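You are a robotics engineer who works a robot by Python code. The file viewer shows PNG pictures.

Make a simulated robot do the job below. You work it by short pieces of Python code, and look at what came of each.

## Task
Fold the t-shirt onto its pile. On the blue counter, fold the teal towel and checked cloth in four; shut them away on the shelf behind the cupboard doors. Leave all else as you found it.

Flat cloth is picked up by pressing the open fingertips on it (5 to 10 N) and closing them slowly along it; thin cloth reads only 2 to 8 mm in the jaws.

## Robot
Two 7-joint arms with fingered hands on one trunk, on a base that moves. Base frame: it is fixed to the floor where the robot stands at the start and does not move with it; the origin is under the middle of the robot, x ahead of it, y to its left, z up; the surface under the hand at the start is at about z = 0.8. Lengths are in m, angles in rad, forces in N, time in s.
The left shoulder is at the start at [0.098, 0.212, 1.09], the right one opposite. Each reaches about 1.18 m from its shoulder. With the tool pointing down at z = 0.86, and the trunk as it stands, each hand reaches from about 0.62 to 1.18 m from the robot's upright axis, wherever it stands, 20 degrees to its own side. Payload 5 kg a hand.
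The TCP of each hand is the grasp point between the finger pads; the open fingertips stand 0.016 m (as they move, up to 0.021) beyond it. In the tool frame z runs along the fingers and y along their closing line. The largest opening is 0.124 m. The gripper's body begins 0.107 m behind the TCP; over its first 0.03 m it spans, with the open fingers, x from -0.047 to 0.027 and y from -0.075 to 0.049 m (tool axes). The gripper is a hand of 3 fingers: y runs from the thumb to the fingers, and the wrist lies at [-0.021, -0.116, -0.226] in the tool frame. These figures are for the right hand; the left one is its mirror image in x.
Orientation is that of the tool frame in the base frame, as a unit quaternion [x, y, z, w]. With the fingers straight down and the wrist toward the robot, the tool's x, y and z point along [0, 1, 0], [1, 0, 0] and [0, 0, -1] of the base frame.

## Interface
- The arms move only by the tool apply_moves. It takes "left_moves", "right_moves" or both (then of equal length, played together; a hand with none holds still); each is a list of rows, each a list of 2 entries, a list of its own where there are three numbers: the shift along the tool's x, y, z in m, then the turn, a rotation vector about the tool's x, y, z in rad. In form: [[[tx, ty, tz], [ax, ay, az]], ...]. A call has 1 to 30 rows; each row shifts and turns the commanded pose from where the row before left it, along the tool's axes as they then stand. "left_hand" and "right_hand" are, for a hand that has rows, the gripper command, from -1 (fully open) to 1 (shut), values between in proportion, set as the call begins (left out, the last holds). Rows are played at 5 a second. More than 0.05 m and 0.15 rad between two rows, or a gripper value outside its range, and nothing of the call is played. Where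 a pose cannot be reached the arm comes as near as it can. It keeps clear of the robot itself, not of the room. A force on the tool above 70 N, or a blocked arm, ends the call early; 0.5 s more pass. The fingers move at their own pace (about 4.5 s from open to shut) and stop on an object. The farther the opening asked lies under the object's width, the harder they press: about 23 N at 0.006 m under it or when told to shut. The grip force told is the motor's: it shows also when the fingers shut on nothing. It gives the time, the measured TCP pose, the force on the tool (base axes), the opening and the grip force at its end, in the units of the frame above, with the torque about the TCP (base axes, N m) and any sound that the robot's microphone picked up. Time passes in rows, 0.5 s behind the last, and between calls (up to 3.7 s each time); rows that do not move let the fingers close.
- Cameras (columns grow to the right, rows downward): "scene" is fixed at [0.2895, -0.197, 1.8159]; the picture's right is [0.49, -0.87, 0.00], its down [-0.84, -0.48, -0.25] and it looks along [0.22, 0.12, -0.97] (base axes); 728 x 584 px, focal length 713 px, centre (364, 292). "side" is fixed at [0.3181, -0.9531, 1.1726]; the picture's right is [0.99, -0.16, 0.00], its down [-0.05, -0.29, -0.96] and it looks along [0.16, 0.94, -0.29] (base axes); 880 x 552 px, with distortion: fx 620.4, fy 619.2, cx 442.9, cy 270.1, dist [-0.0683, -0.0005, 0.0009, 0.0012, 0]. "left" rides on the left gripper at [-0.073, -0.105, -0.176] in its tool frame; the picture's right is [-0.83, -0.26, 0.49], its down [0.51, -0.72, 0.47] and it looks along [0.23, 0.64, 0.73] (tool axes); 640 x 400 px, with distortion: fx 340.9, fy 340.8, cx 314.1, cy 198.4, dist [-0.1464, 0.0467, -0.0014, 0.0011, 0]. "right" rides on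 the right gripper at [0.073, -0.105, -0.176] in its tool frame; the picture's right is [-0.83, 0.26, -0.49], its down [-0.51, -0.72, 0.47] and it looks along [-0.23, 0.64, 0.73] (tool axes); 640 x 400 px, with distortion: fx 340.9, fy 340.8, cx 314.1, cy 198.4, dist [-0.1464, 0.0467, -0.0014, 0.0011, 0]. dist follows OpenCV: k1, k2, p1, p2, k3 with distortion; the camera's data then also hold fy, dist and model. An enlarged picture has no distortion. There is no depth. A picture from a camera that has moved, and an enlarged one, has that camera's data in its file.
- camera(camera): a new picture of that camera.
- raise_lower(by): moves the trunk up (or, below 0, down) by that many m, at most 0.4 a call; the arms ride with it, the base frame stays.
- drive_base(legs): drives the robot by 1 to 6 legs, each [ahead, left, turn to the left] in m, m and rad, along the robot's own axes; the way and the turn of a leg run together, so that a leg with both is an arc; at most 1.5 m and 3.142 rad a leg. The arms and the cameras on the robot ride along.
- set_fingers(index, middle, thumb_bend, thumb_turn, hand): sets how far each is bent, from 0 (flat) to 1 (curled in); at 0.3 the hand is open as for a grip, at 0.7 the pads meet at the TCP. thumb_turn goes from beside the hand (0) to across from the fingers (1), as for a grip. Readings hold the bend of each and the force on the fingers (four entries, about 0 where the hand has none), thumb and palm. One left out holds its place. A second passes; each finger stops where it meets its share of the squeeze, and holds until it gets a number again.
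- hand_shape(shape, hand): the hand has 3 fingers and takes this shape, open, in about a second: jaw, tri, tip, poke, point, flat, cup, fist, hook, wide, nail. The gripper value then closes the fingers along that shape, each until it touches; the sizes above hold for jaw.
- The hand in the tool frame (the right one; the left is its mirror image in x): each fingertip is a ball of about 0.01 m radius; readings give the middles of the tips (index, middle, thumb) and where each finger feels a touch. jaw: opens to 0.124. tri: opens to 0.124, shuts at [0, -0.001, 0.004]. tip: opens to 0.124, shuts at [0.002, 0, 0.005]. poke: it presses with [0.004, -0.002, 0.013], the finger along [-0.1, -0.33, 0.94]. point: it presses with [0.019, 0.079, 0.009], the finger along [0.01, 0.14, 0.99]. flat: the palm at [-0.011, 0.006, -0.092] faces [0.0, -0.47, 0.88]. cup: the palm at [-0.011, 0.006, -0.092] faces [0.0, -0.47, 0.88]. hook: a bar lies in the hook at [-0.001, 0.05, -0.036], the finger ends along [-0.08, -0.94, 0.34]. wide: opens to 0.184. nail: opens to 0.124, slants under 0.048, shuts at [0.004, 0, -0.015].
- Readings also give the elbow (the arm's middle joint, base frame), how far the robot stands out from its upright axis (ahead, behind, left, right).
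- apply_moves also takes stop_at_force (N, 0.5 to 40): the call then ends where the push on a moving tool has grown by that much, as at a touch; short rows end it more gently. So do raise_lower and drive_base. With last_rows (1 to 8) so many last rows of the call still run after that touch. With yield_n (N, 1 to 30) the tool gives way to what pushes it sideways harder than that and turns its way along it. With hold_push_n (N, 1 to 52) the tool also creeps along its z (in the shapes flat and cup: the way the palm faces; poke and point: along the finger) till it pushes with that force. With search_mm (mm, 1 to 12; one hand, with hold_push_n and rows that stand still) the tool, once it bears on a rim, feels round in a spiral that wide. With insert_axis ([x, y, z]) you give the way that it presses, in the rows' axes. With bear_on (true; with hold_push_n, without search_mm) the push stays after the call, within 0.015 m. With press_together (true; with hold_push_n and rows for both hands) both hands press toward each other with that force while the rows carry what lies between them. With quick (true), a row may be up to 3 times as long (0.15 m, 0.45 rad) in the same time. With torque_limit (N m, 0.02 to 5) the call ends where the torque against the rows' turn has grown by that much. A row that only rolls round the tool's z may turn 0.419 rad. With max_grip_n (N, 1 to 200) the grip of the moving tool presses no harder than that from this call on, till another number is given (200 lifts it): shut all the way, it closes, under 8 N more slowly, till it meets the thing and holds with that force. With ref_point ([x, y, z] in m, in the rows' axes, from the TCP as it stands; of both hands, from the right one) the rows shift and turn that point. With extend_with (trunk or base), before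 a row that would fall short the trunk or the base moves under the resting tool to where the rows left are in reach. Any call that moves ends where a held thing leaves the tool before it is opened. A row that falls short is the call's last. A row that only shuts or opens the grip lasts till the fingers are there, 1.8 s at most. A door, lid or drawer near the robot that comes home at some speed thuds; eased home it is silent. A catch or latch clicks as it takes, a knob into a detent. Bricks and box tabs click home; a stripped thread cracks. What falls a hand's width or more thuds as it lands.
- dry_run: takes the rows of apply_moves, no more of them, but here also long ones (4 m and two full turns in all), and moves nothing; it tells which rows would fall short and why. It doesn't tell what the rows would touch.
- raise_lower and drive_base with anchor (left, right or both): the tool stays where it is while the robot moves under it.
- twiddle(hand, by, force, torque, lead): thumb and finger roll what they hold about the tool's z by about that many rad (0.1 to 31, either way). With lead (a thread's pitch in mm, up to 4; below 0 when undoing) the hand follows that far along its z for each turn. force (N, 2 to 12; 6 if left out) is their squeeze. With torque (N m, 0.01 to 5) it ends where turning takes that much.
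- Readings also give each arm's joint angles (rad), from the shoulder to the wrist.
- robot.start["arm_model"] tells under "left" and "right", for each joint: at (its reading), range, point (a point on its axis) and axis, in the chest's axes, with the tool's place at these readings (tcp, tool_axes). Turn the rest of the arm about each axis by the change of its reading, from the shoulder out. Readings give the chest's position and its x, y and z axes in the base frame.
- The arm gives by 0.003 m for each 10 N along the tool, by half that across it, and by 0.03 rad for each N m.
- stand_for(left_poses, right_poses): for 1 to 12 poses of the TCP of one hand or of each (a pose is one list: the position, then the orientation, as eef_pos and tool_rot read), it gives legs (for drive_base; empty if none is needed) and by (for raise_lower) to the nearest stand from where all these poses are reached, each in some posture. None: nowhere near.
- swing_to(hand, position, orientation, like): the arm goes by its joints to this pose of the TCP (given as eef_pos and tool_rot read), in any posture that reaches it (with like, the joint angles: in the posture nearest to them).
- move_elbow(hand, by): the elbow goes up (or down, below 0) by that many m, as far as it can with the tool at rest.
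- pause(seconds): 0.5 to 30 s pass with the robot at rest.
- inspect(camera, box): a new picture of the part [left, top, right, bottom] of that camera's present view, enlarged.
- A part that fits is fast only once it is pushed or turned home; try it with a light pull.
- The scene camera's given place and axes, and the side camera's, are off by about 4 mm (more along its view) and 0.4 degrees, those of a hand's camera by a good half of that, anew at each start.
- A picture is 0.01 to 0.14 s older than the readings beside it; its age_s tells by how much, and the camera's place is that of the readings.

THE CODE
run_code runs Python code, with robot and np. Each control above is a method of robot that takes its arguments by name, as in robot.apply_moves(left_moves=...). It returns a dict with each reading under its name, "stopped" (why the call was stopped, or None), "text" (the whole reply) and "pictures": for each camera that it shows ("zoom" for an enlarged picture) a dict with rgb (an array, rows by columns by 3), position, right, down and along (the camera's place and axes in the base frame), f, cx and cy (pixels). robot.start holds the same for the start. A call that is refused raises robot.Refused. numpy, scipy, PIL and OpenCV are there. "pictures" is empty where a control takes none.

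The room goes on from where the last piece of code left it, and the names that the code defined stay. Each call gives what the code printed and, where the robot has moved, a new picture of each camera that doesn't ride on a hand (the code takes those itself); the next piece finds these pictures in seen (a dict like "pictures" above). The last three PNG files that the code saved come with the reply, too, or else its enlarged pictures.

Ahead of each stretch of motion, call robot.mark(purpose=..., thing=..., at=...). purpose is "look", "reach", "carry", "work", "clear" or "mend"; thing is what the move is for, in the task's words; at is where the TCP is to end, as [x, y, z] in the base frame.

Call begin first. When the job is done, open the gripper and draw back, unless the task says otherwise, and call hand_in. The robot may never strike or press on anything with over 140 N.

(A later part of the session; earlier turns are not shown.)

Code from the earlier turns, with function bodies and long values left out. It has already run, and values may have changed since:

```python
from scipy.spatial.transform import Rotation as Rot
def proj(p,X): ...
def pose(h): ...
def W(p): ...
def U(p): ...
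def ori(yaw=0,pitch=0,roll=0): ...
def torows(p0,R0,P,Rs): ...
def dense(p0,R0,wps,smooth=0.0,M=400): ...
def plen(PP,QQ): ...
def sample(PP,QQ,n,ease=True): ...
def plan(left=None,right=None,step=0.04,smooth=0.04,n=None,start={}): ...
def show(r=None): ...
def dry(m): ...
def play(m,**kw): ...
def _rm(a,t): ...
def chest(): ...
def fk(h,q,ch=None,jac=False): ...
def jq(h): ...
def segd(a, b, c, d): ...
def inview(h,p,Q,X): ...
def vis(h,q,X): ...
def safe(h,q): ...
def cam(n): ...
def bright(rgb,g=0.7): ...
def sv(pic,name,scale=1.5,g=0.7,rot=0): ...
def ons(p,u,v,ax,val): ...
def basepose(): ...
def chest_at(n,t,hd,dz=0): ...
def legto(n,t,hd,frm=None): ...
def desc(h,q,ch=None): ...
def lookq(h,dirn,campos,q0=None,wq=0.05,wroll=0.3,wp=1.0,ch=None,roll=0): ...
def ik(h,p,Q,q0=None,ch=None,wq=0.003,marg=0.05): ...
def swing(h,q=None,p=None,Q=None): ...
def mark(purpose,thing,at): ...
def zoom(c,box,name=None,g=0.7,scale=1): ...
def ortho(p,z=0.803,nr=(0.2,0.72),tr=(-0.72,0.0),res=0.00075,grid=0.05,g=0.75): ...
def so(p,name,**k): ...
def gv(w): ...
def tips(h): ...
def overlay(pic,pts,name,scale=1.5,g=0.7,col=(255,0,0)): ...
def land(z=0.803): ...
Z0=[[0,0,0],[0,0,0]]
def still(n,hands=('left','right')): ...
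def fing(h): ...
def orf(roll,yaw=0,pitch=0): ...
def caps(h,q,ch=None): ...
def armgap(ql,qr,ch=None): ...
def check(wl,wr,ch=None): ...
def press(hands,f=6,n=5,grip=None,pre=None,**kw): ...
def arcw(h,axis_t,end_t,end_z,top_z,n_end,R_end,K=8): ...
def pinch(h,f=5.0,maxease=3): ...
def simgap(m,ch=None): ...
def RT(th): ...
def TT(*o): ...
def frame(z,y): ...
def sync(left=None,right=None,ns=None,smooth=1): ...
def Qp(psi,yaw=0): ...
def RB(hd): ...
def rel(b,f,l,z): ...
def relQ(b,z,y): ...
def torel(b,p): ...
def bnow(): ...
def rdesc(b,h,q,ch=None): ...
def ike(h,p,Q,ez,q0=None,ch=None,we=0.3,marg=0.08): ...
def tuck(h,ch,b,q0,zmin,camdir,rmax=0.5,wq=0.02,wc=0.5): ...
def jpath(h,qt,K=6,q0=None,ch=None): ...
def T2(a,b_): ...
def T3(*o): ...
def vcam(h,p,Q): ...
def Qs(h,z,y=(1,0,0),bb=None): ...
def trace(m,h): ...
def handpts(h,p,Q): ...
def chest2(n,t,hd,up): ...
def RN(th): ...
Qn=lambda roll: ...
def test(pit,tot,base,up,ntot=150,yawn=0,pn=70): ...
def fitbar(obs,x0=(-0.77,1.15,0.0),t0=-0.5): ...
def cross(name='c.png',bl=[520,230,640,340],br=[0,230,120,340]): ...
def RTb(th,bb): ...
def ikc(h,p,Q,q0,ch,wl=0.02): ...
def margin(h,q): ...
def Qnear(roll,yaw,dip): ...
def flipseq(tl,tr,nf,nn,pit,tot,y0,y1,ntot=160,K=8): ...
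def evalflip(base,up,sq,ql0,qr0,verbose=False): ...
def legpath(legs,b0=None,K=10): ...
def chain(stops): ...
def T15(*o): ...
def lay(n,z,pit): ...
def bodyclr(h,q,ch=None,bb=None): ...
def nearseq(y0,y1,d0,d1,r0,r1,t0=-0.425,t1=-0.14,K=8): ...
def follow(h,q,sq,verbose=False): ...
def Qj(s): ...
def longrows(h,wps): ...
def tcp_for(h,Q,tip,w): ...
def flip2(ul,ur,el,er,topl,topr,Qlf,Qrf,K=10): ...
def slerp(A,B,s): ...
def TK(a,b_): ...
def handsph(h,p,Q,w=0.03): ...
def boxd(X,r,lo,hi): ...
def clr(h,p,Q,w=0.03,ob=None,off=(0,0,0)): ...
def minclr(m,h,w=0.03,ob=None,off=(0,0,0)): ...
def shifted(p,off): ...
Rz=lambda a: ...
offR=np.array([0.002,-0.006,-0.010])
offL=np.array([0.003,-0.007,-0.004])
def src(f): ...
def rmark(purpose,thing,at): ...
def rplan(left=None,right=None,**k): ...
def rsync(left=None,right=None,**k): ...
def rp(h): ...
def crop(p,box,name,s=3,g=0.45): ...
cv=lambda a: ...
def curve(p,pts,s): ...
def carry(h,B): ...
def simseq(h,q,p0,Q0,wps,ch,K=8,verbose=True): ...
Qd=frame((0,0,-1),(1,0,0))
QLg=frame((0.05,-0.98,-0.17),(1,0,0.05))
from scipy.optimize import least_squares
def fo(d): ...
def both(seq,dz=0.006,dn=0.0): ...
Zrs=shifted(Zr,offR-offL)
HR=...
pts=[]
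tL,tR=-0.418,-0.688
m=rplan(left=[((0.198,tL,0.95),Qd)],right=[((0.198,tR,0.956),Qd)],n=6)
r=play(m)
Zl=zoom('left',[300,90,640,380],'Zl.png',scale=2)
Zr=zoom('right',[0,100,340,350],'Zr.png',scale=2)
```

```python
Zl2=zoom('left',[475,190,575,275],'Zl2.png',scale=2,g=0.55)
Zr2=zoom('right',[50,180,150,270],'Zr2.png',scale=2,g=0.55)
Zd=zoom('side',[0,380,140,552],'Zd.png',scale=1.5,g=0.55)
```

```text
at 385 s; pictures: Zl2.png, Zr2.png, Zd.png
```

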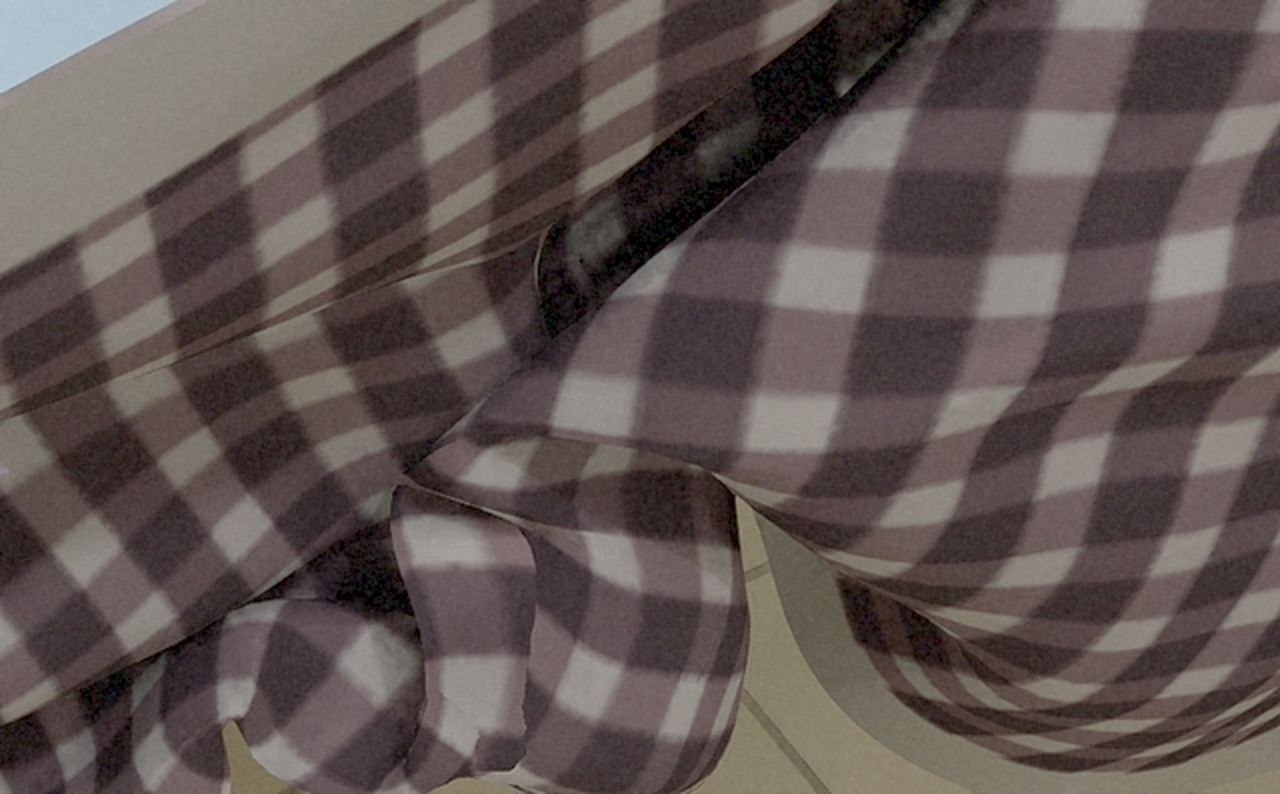

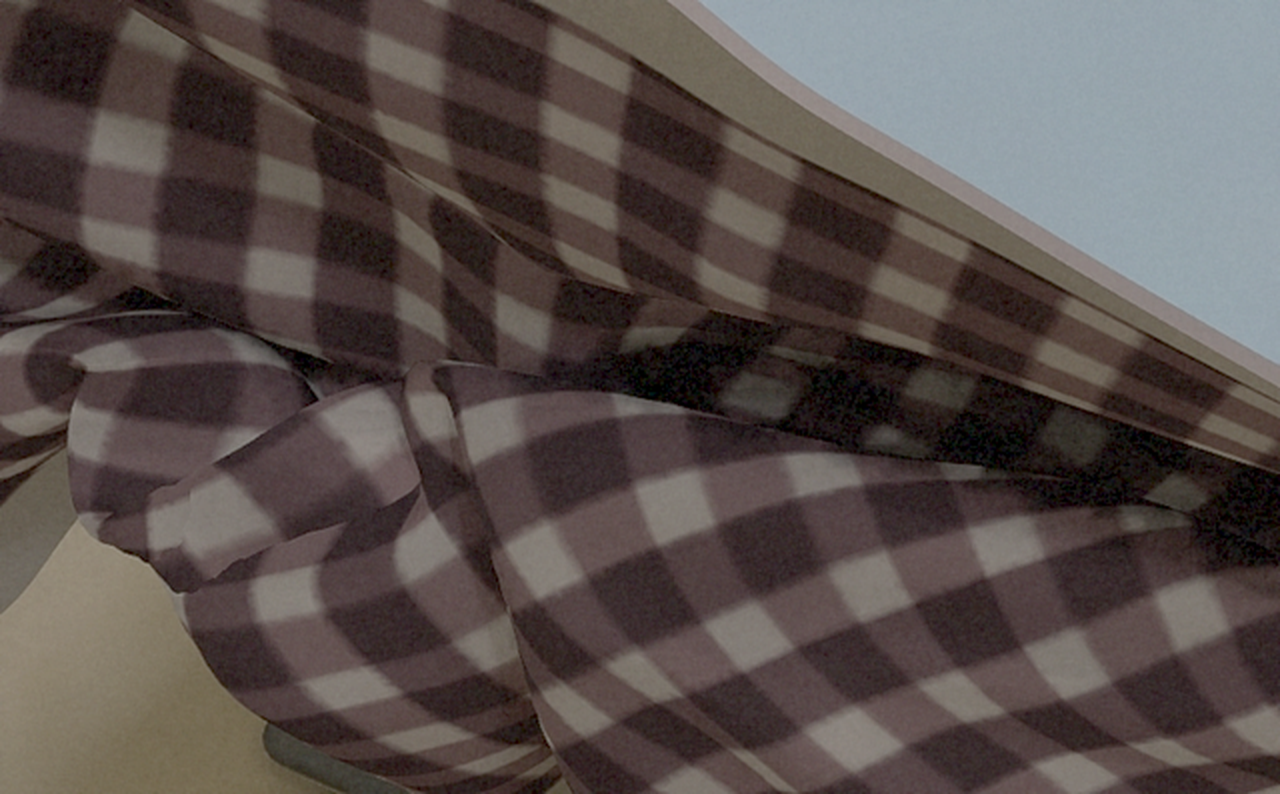

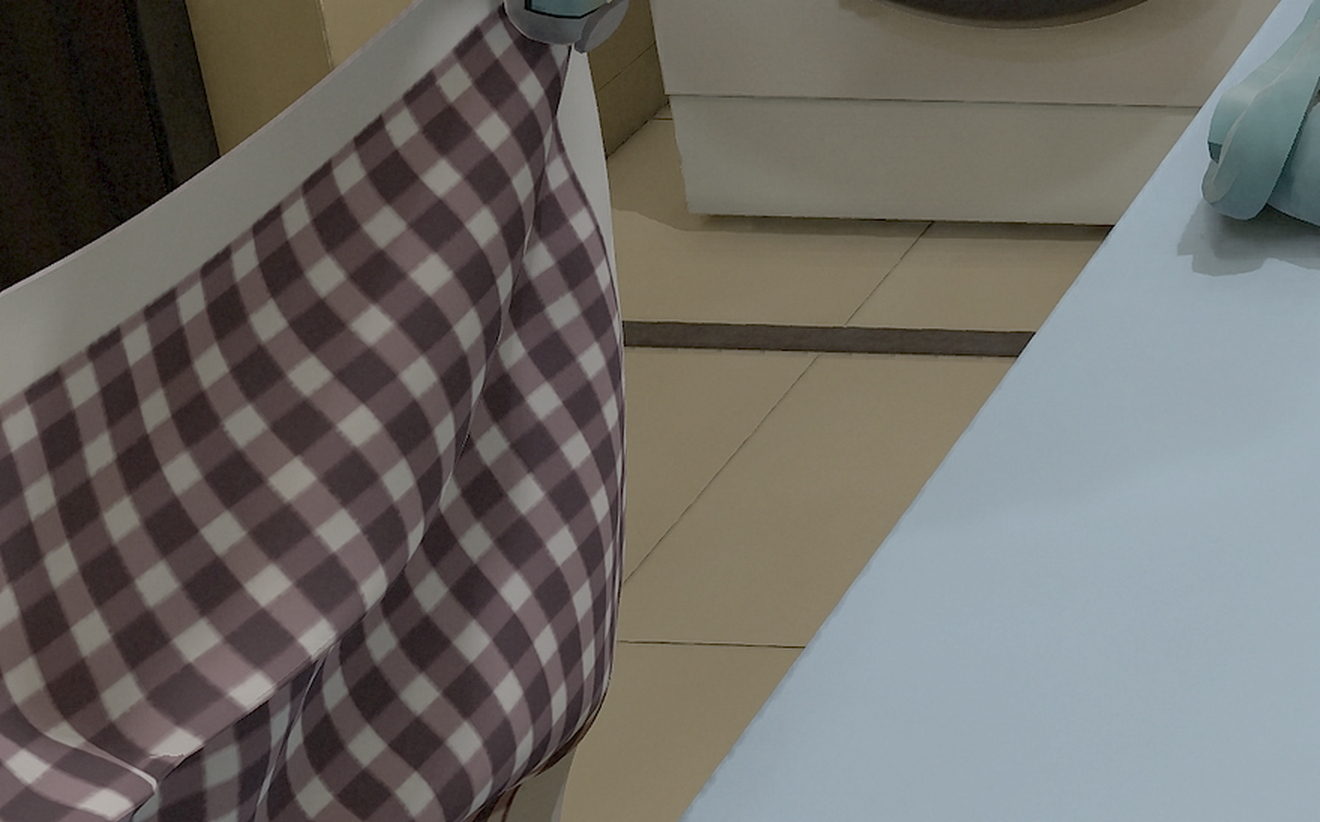

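```python
Zr2s=shifted(Zr2,offR-offL)
for nm,a,b_ in(('neck',(405,475),(410,368)),('w1',(455,540),(365,425)),('w2',(475,685),(220,515)),('wR',(600,402),(490,422)),('wR2',(795,420),(545,562)),('tip',(500,760),(180,575))):
    X,e=TT((Zl2,a[0]/2,a[1]/2),(Zr2s,b_[0]/2,b_[1]/2));print(nm,X,e,'dL %.3f dR %.3f'%(np.linalg.norm(X-rp('left')),np.linalg.norm(X-rp('right')-(offR-offL))))
Zrs=shifted(Zr,offR-offL)
print('botL',TT((Zl,643/2,673/2),(Zrs,0/2,470/2)))
print('botR',TT((Zl,1150/2,478/2),(Zrs,527/2,703/2)))
print('side neck',ons(Zd,150/1.5,785/1.5,1,-0.56))
```

```text
neck [ 0.1823 -0.5326  0.8715] [0.0033, 0.0033] dL 0.140 dR 0.174
w1 [ 0.1769 -0.5327  0.8701] [0.003, 0.003] dL 0.141 dR 0.175
w2 [ 0.1676 -0.5281  0.8651] [0.0031, 0.0031] dL 0.142 dR 0.183
wR [ 0.1759 -0.5442  0.8863] [0.003, 0.003] dL 0.143 dR 0.158
wR2 [ 0.1687 -0.5537  0.8856] [0.0031, 0.0031] dL 0.153 dR 0.151
tip [ 0.1638 -0.527   0.8587] [0.0029, 0.0029] dL 0.146 dR 0.187
botL (array([ 0.182 , -0.4067,  0.6572]), [0.007, 0.007])
botR (array([ 0.1568, -0.6097,  0.7648]), [0.0027, 0.0027])
side neck [ 0.2069 -0.56    0.8833]
at 385 s; pictures: none, as the robot has not moved
```

```python
Qmid=QLg*Rot.from_rotvec((QLg.inv()*Qd).as_rotvec()*0.5)
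rmark('mend','checked cloth',(0.34,-0.40,0.93))
m=rplan(left=[((0.25,-0.405,1.0),Qmid),((0.335,-0.425,0.985),QLg)],right=[((0.25,-0.61,1.14),Qd),((0.34,-0.52,1.22),Qd)],n=14,smooth=0.06)
tl_,tr_=trace(m,'left'),trace(m,'right')
print([round(float(np.linalg.norm(a[0]-b_[0])),3) for a,b_ in zip(tl_,tr_)],simgap(m)[0])
assert max(np.linalg.norm(a[0]-b_[0]) for a,b_ in zip(tl_,tr_))<0.273
r=play(m);show(r)
p0=rp('left')
m={'left_moves':[Z0]*2+rplan(left=[((0.335,-0.395,0.965),QLg),((0.335,-0.385,0.925),QLg)],n=6,smooth=0.015)['left_moves']+[Z0]*3}
r=play(m,left_hand=gv(0.03));show(r)
Zl=zoom('left',[260,190,520,400],'Zl.png',scale=2)
Zr=zoom('right',[110,220,310,375],'Zr.png',scale=2)
```

```text
[0.266, 0.26, 0.254, 0.25, 0.246, 0.245, 0.243, 0.241, 0.24, 0.24, 0.241, 0.245, 0.25, 0.254] (np.float64(0.078), 'cam', 'cam')
stopped: None | clock 389.2 | sound []
left room [ 0.3353 -0.4262  0.9846] z-ax [ 0.05 -0.98 -0.17] y-ax [1.   0.04 0.06] F [-1.6 -0.3 -1.1] w 0.0 gf 22.8 elb [-0.2  -0.04  0.98]
right room [ 0.3402 -0.5189  1.2185] z-ax [-0. -0. -1.] y-ax [ 1. -0. -0.] F [0.6 0.6 0.5] w 0.0 gf 22.5 elb [ 0.15 -0.95  1.31]
base room [-0.3344 -0.5305] 4.9 chest [-0.3197 -0.5312  1.3508] out [0.73, 0.26, 0.58, 0.55]
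stopped: None | clock 392.9 | sound []
left room [ 0.3345 -0.3852  0.9253] z-ax [ 0.05 -0.98 -0.17] y-ax [1.   0.04 0.06] F [-1.8 -0.2 -0.9] w 0.0301 gf 0.0 elb [-0.22 -0.06  0.95]
right room [ 0.34   -0.5188  1.2185] z-ax [-0. -0. -1.] y-ax [ 1. -0. -0.] F [0.6 0.6 0.6] w 0.0 gf 23.3 elb [ 0.15 -0.95  1.31]
base room [-0.3344 -0.5305] 4.9 chest [-0.3197 -0.5312  1.3507] out [0.75, 0.26, 0.55, 0.55]
at 393 s; pictures: scene, side, Zl.png, Zr.png
```

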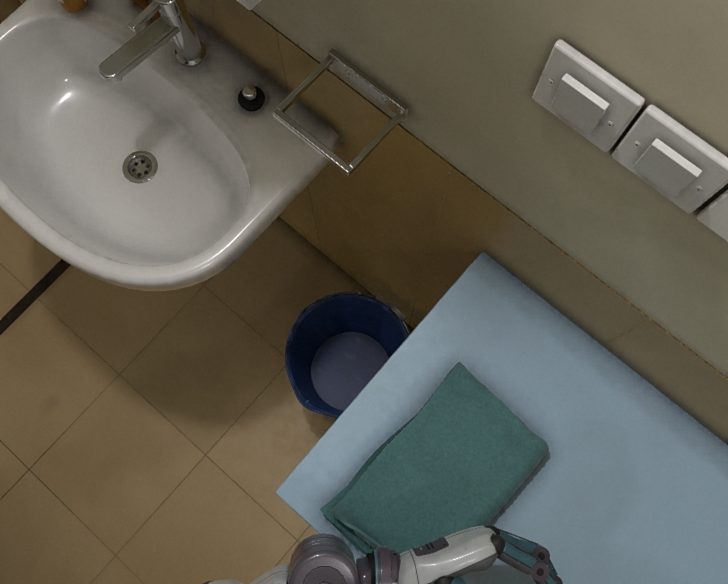

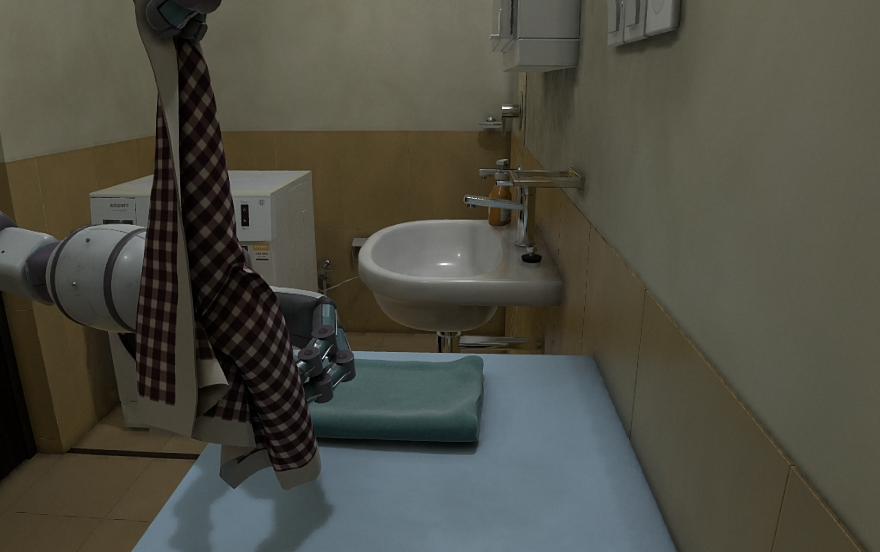

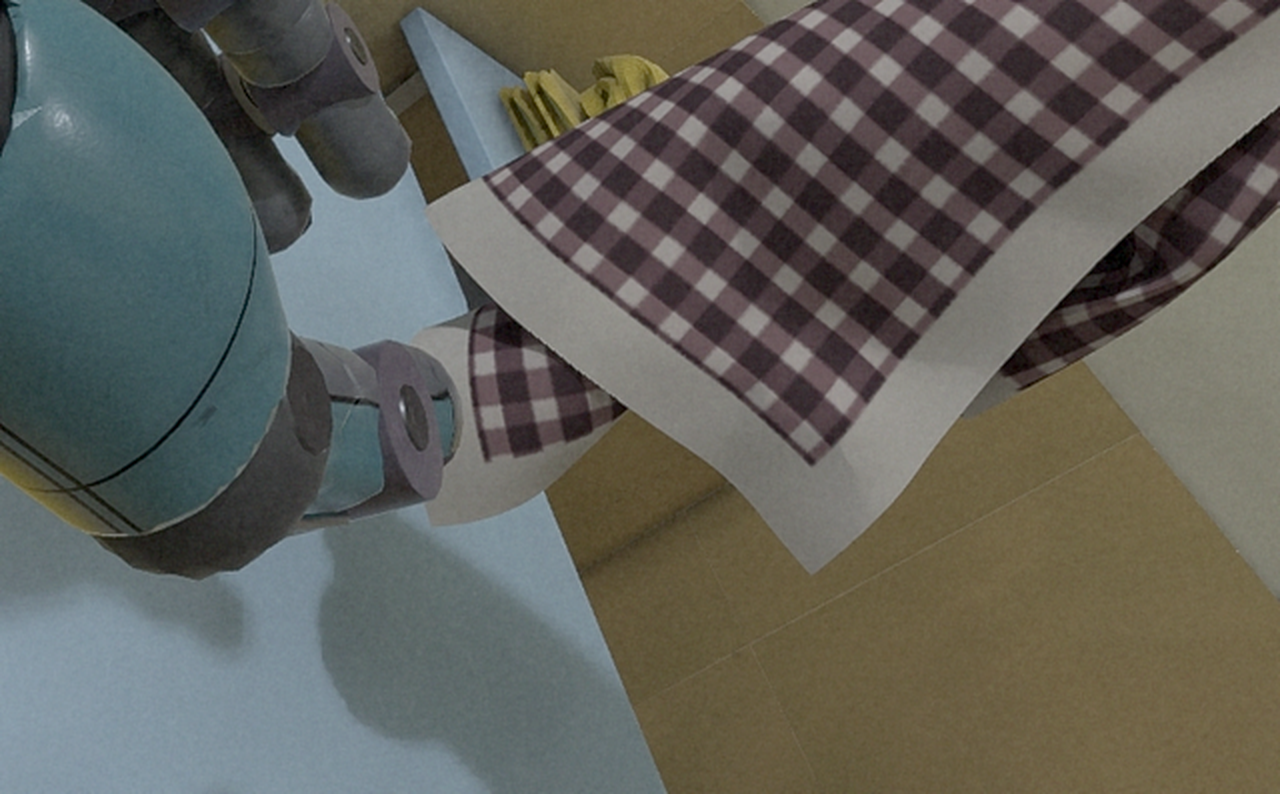

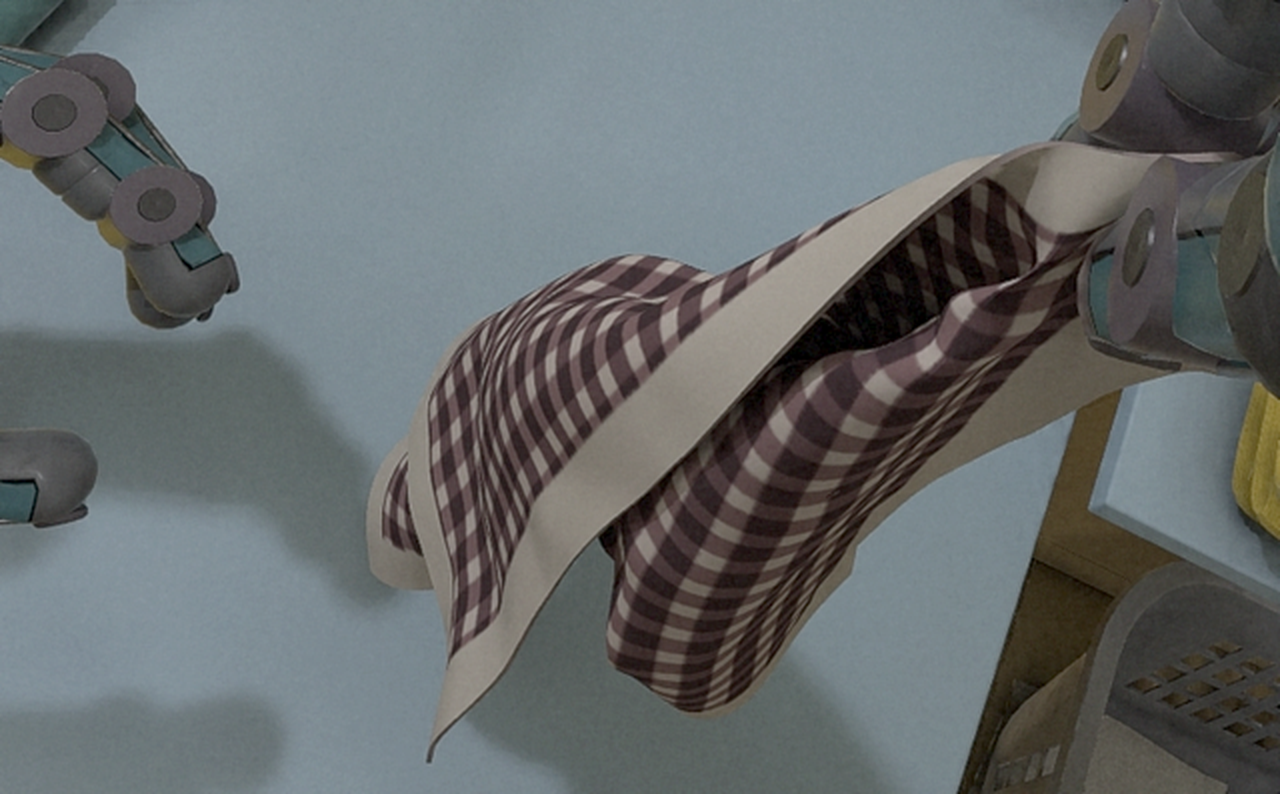

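```python
Zd=zoom('side',[130,330,350,510],'Zd.png',scale=1.5,g=0.55)
obs=np.array([(180,282),(163,298),(50,478)])/2
def fo(d): return np.r_[(proj(shifted(Zr,d),tips('left'))[0]-obs).ravel(),100*(d[2]-(offR-offL)[2])]
dRL=least_squares(fo,offR-offL).x;print(dRL,fo(dRL).round(1))
Zrs=shifted(Zr,dRL)
print('long',TT((Zl,812/2,575/2),(Zrs,429/2,763/2)),'in',TT((Zl,813/2,465/2),(Zrs,450/2,656/2)))
print('diag in',TT((Zl,485/2,462/2),(Zrs,420/2,555/2)))
Zl2=zoom('left',[320,270,440,370],'Zl2.png',scale=2,g=0.55)
```

```text
[ 0.0027 -0.0109  0.0132] [ 0.6  1.6  2.5 -0.7 -2.8 -0.9  1.9]
long (array([ 0.2836, -0.5033,  0.9417]), [0.001, 0.001]) in (array([ 0.3018, -0.4948,  0.9563]), [0.0011, 0.0011])
diag in (array([ 0.3332, -0.479 ,  0.8907]), [0.0012, 0.0012])
at 393 s; pictures: Zd.png, Zl2.png
```

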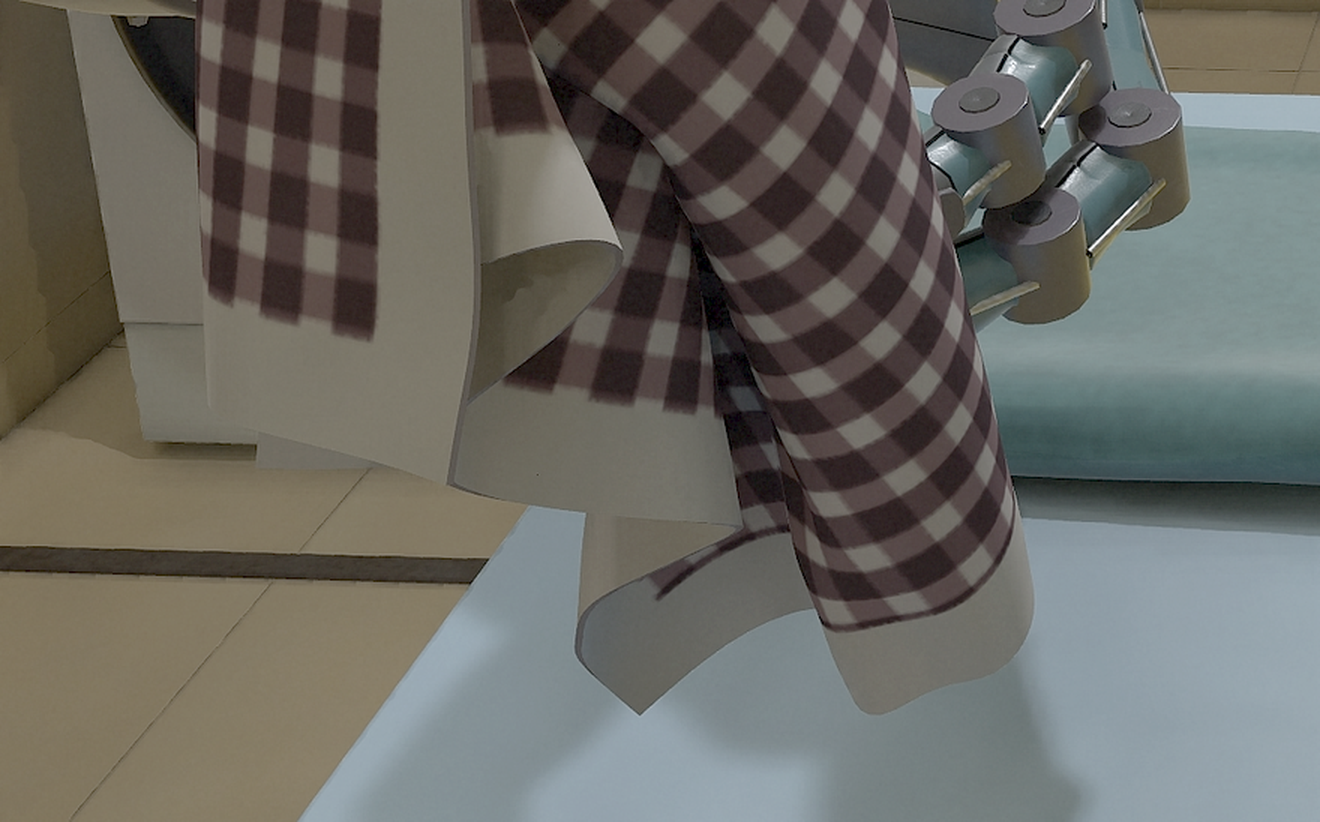

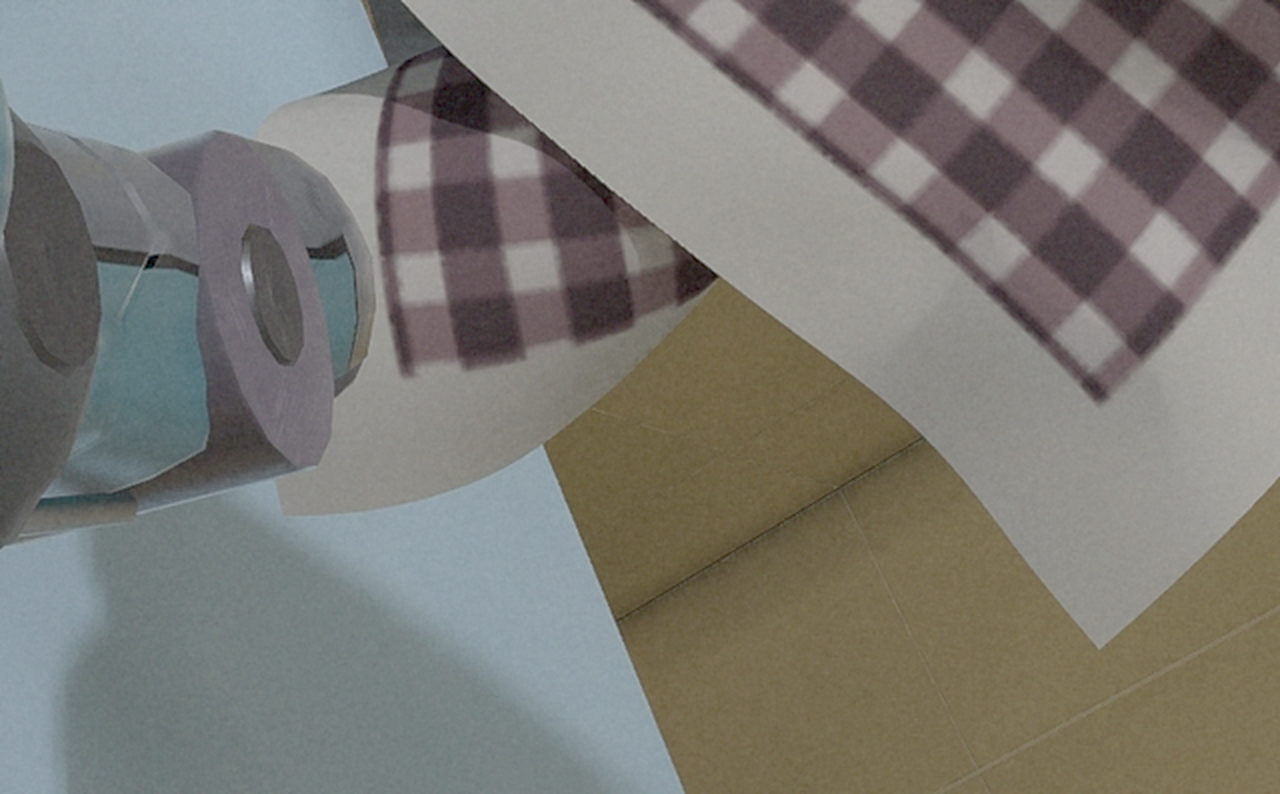

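```python
Zds=shifted(Zd,-offL)
print('tip',TT((Zl2,282/2,516/2),(Zds,640/1.5,715/1.5)))
print('in',TT((Zl2,405/2,378/2),(Zds,657/1.5,600/1.5)))
print('long',TT((Zl2,1100/2,650/2),(Zds,257/1.5,467/1.5)))
for u,v in[(577,650),(585,515),(700,660),(760,625),(810,609)]:
    print((u,v),[ (t,ons(Zds,u/1.5,v/1.5,1,t).round(3),(proj(Zl2,W(ons(Zds,u/1.5,v/1.5,1,t)))[0][0]*2).round(0)) for t in(-0.46,-0.48,-0.50)])
print(proj(Zds,tips('left'))[0]*1.5)
```

```text
tip (array([ 0.323 , -0.4658,  0.8759]), [0.0018, 0.0018])
in (array([ 0.3273, -0.4636,  0.8976]), [0.0018, 0.0018])
long (array([ 0.28  , -0.4964,  0.9424]), [0.0016, 0.0016])
(577, 650) [(-0.46, array([ 0.309, -0.46 ,  0.884]), array([360., 620.])), (-0.48, array([ 0.318, -0.48 ,  0.898]), array([534., 493.])), (-0.5, array([ 0.327, -0.5  ,  0.913]), array([690., 379.]))]
(585, 515) [(-0.46, array([ 0.313, -0.46 ,  0.911]), array([545., 450.])), (-0.48, array([ 0.322, -0.48 ,  0.924]), array([703., 339.])), (-0.5, array([ 0.331, -0.5  ,  0.938]), array([844., 239.]))]
(700, 660) [(-0.46, array([ 0.33 , -0.46 ,  0.883]), array([283., 432.])), (-0.48, array([ 0.339, -0.48 ,  0.897]), array([456., 330.])), (-0.5, array([ 0.347, -0.5  ,  0.912]), array([612., 238.]))]
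(760, 625) [(-0.46, array([ 0.342, -0.46 ,  0.89 ]), array([300., 306.])), (-0.48, array([ 0.349, -0.48 ,  0.904]), array([467., 218.])), (-0.5, array([ 0.357, -0.5  ,  0.918]), array([620., 137.]))]
(810, 609) [(-0.46, array([ 0.351, -0.46 ,  0.893]), array([296., 219.])), (-0.48, array([ 0.358, -0.48 ,  0.907]), array([462., 140.])), (-0.5, array([ 0.365, -0.5  ,  0.921]), array([612.,  69.]))]
[[943.8801 215.2491]
 [965.2031 307.922 ]
 [694.3908 257.4124]]
at 393 s; pictures: none, as the robot has not moved
```

```python
QA=frame((0.94,0.30,-0.12),(-0.3,0.94,0.15))
def mixq(a,b,s): return a*Rot.from_rotvec((a.inv()*b).as_rotvec()*s)
OB2={'counter':([0.228,-0.685,0.78],[0.69,-0.058,0.8]),'towel':([0.245,-0.305,0.8],[0.535,-0.13,0.85])}
m=rplan(left=[((0.285,-0.41,0.90),mixq(QLg,QA,0.4)),((0.262,-0.465,0.895),mixq(QLg,QA,0.8)),((0.280,-0.486,0.897),QA)],step=0.04,smooth=0.02)
print(len(m['left_moves']),minclr(m,'left',0.03,OB2),simgap(m));dry(m)
```

```text
18 {'counter': 0.072, 'towel': 0.036} ((np.float64(0.263), 'fing', 'fing'), 0, {'left': array([ 0.153 , -0.3514, -0.4588,  1.5503, -1.9106, -1.2951,  2.9029]), 'right': array([ 1.698,  0.618, -1.199,  2.012,  0.951, -1.765,  1.297])})
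every row is in reach
left fingertips at the last pose, as now bent (base frame): [[0.182, -0.508, 0.908], [0.179, -0.505, 0.886], [0.183, -0.557, 0.893]]
at 393 s; pictures: scene, side
```

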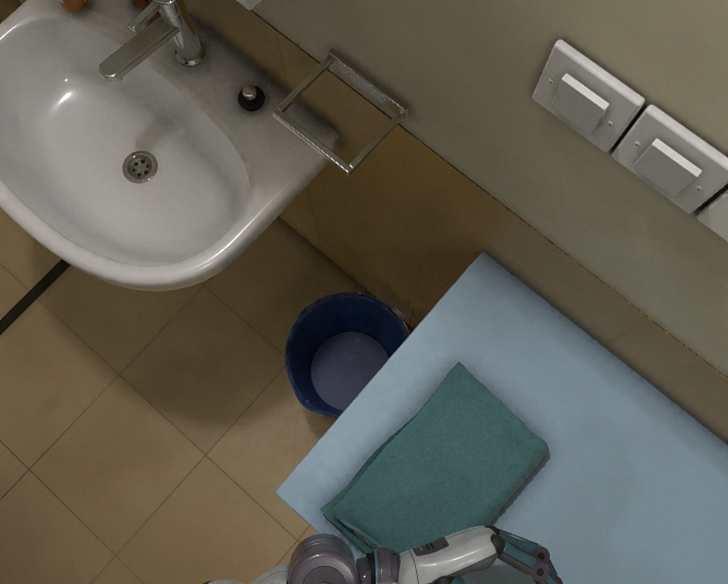

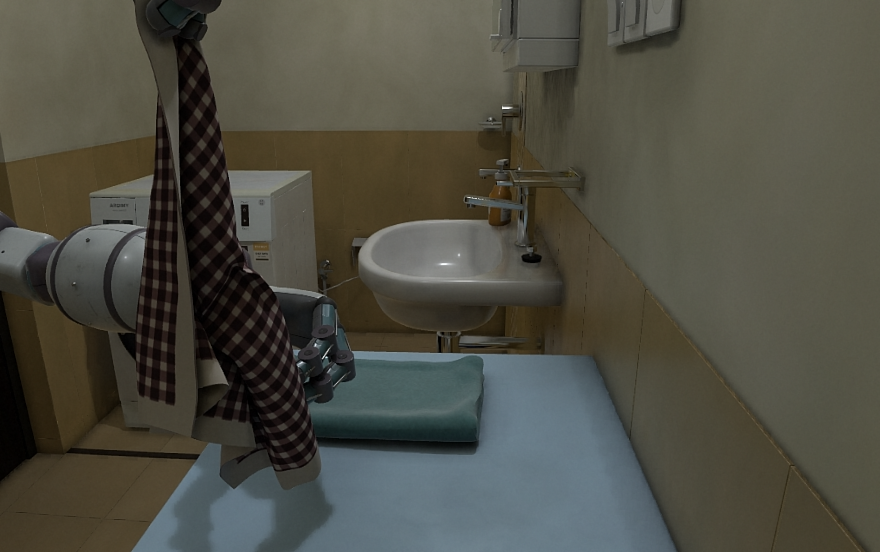

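```python
QA=frame((0.88,-0.46,-0.12),(0.46,0.88,0.15))
Qd2=Rz(-45)*Qd
m=rplan(left=[((0.305,-0.41,0.898),mixq(QLg,QA,0.6)),((0.315,-0.445,0.895),QA)],right=[((0.34,-0.519,1.225),Qd2)],n=10,smooth=0.02)
print(minclr(m,'left',0.03,OB2),simgap(m));dry(m)
```

```text
{'counter': 0.068, 'towel': 0.027} ((np.float64(0.264), 'fing', 'fing'), 0, {'left': array([ 0.0081, -0.3514, -0.0373,  1.8571, -0.2817, -0.0435,  1.3114]), 'right': array([ 2.0549,  0.4742, -1.6207,  1.8616,  1.2562, -1.9571,  2.1514])})
every row is in reach
left fingertips at the last pose, as now bent (base frame): [[0.24, -0.484, 0.906], [0.24, -0.48, 0.883], [0.206, -0.52, 0.891]]
right fingertips at the last pose, as now bent (base frame): [[0.242, -0.575, 1.219], [0.22, -0.588, 1.22], [0.225, -0.572, 1.221]]
at 393 s; pictures: scene, side
```

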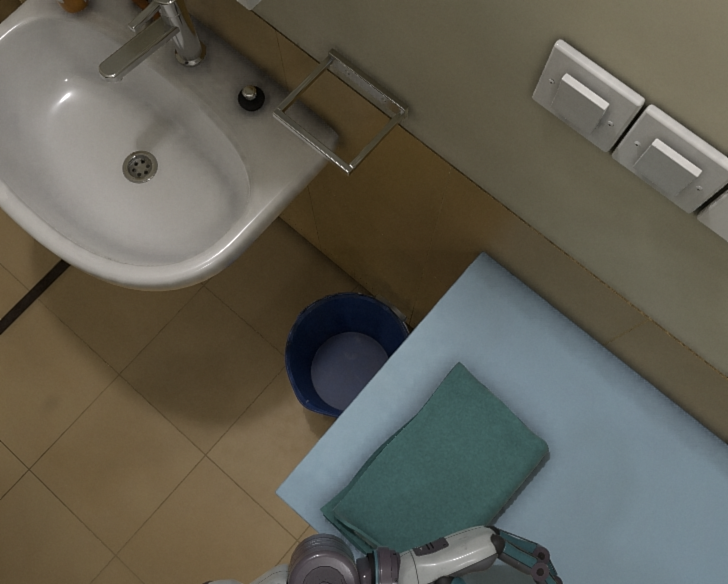

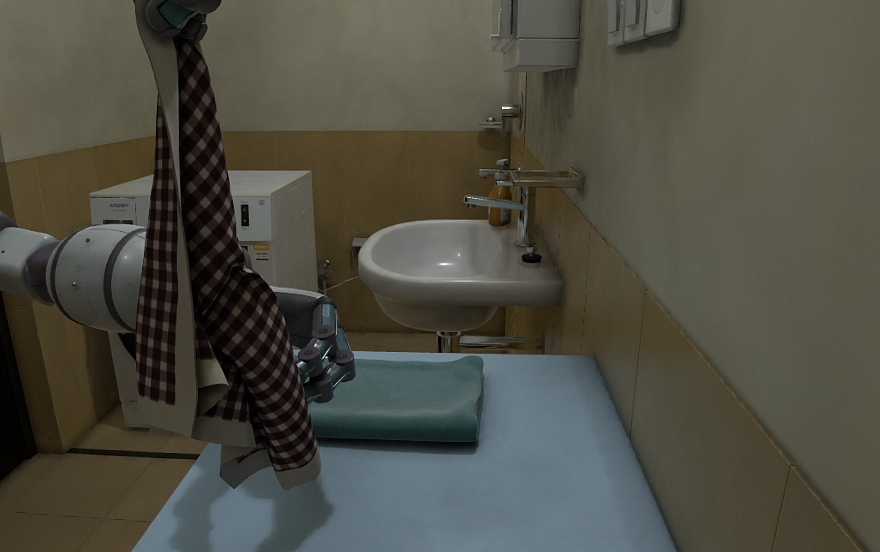

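```python
m=rplan(left=[((0.325,-0.40,0.898),mixq(QLg,QA,0.6)),((0.338,-0.432,0.894),QA)],right=[((0.365,-0.505,1.222),Qd2)],n=10,smooth=0.02)
print(minclr(m,'left',0.03,OB2),simgap(m)[0])
r=play({k:v+[Z0]*3 for k,v in m.items()});show(r)
Zl=zoom('left',[260,190,520,400],'Zl.png',scale=2)
Zr=zoom('right',[110,220,310,375],'Zr.png',scale=2)
Zd=zoom('side',[150,330,370,510],'Zd.png',scale=1.5,g=0.55)
```

```text
{'counter': 0.064, 'towel': 0.024} (np.float64(0.264), 'fing', 'fing')
stopped: None | clock 396.5 | sound []
left room [ 0.337  -0.4322  0.8939] z-ax [ 0.88 -0.47 -0.12] y-ax [0.48 0.87 0.14] F [-1.4 -1.2  1.6] w 0.0301 gf 0.1 elb [-0.25 -0.13  0.91]
right room [ 0.3647 -0.505   1.2223] z-ax [ 0.  0. -1.] y-ax [ 0.71 -0.7  -0.  ] F [0.8 0.8 0.6] w 0.0 gf 22.6 elb [ 0.16 -0.87  1.47]
base room [-0.3344 -0.5304] 4.9 chest [-0.32   -0.5312  1.3509] out [0.75, 0.26, 0.48, 0.46]
at 397 s; pictures: scene, side, Zl.png, Zr.png, Zd.png
```

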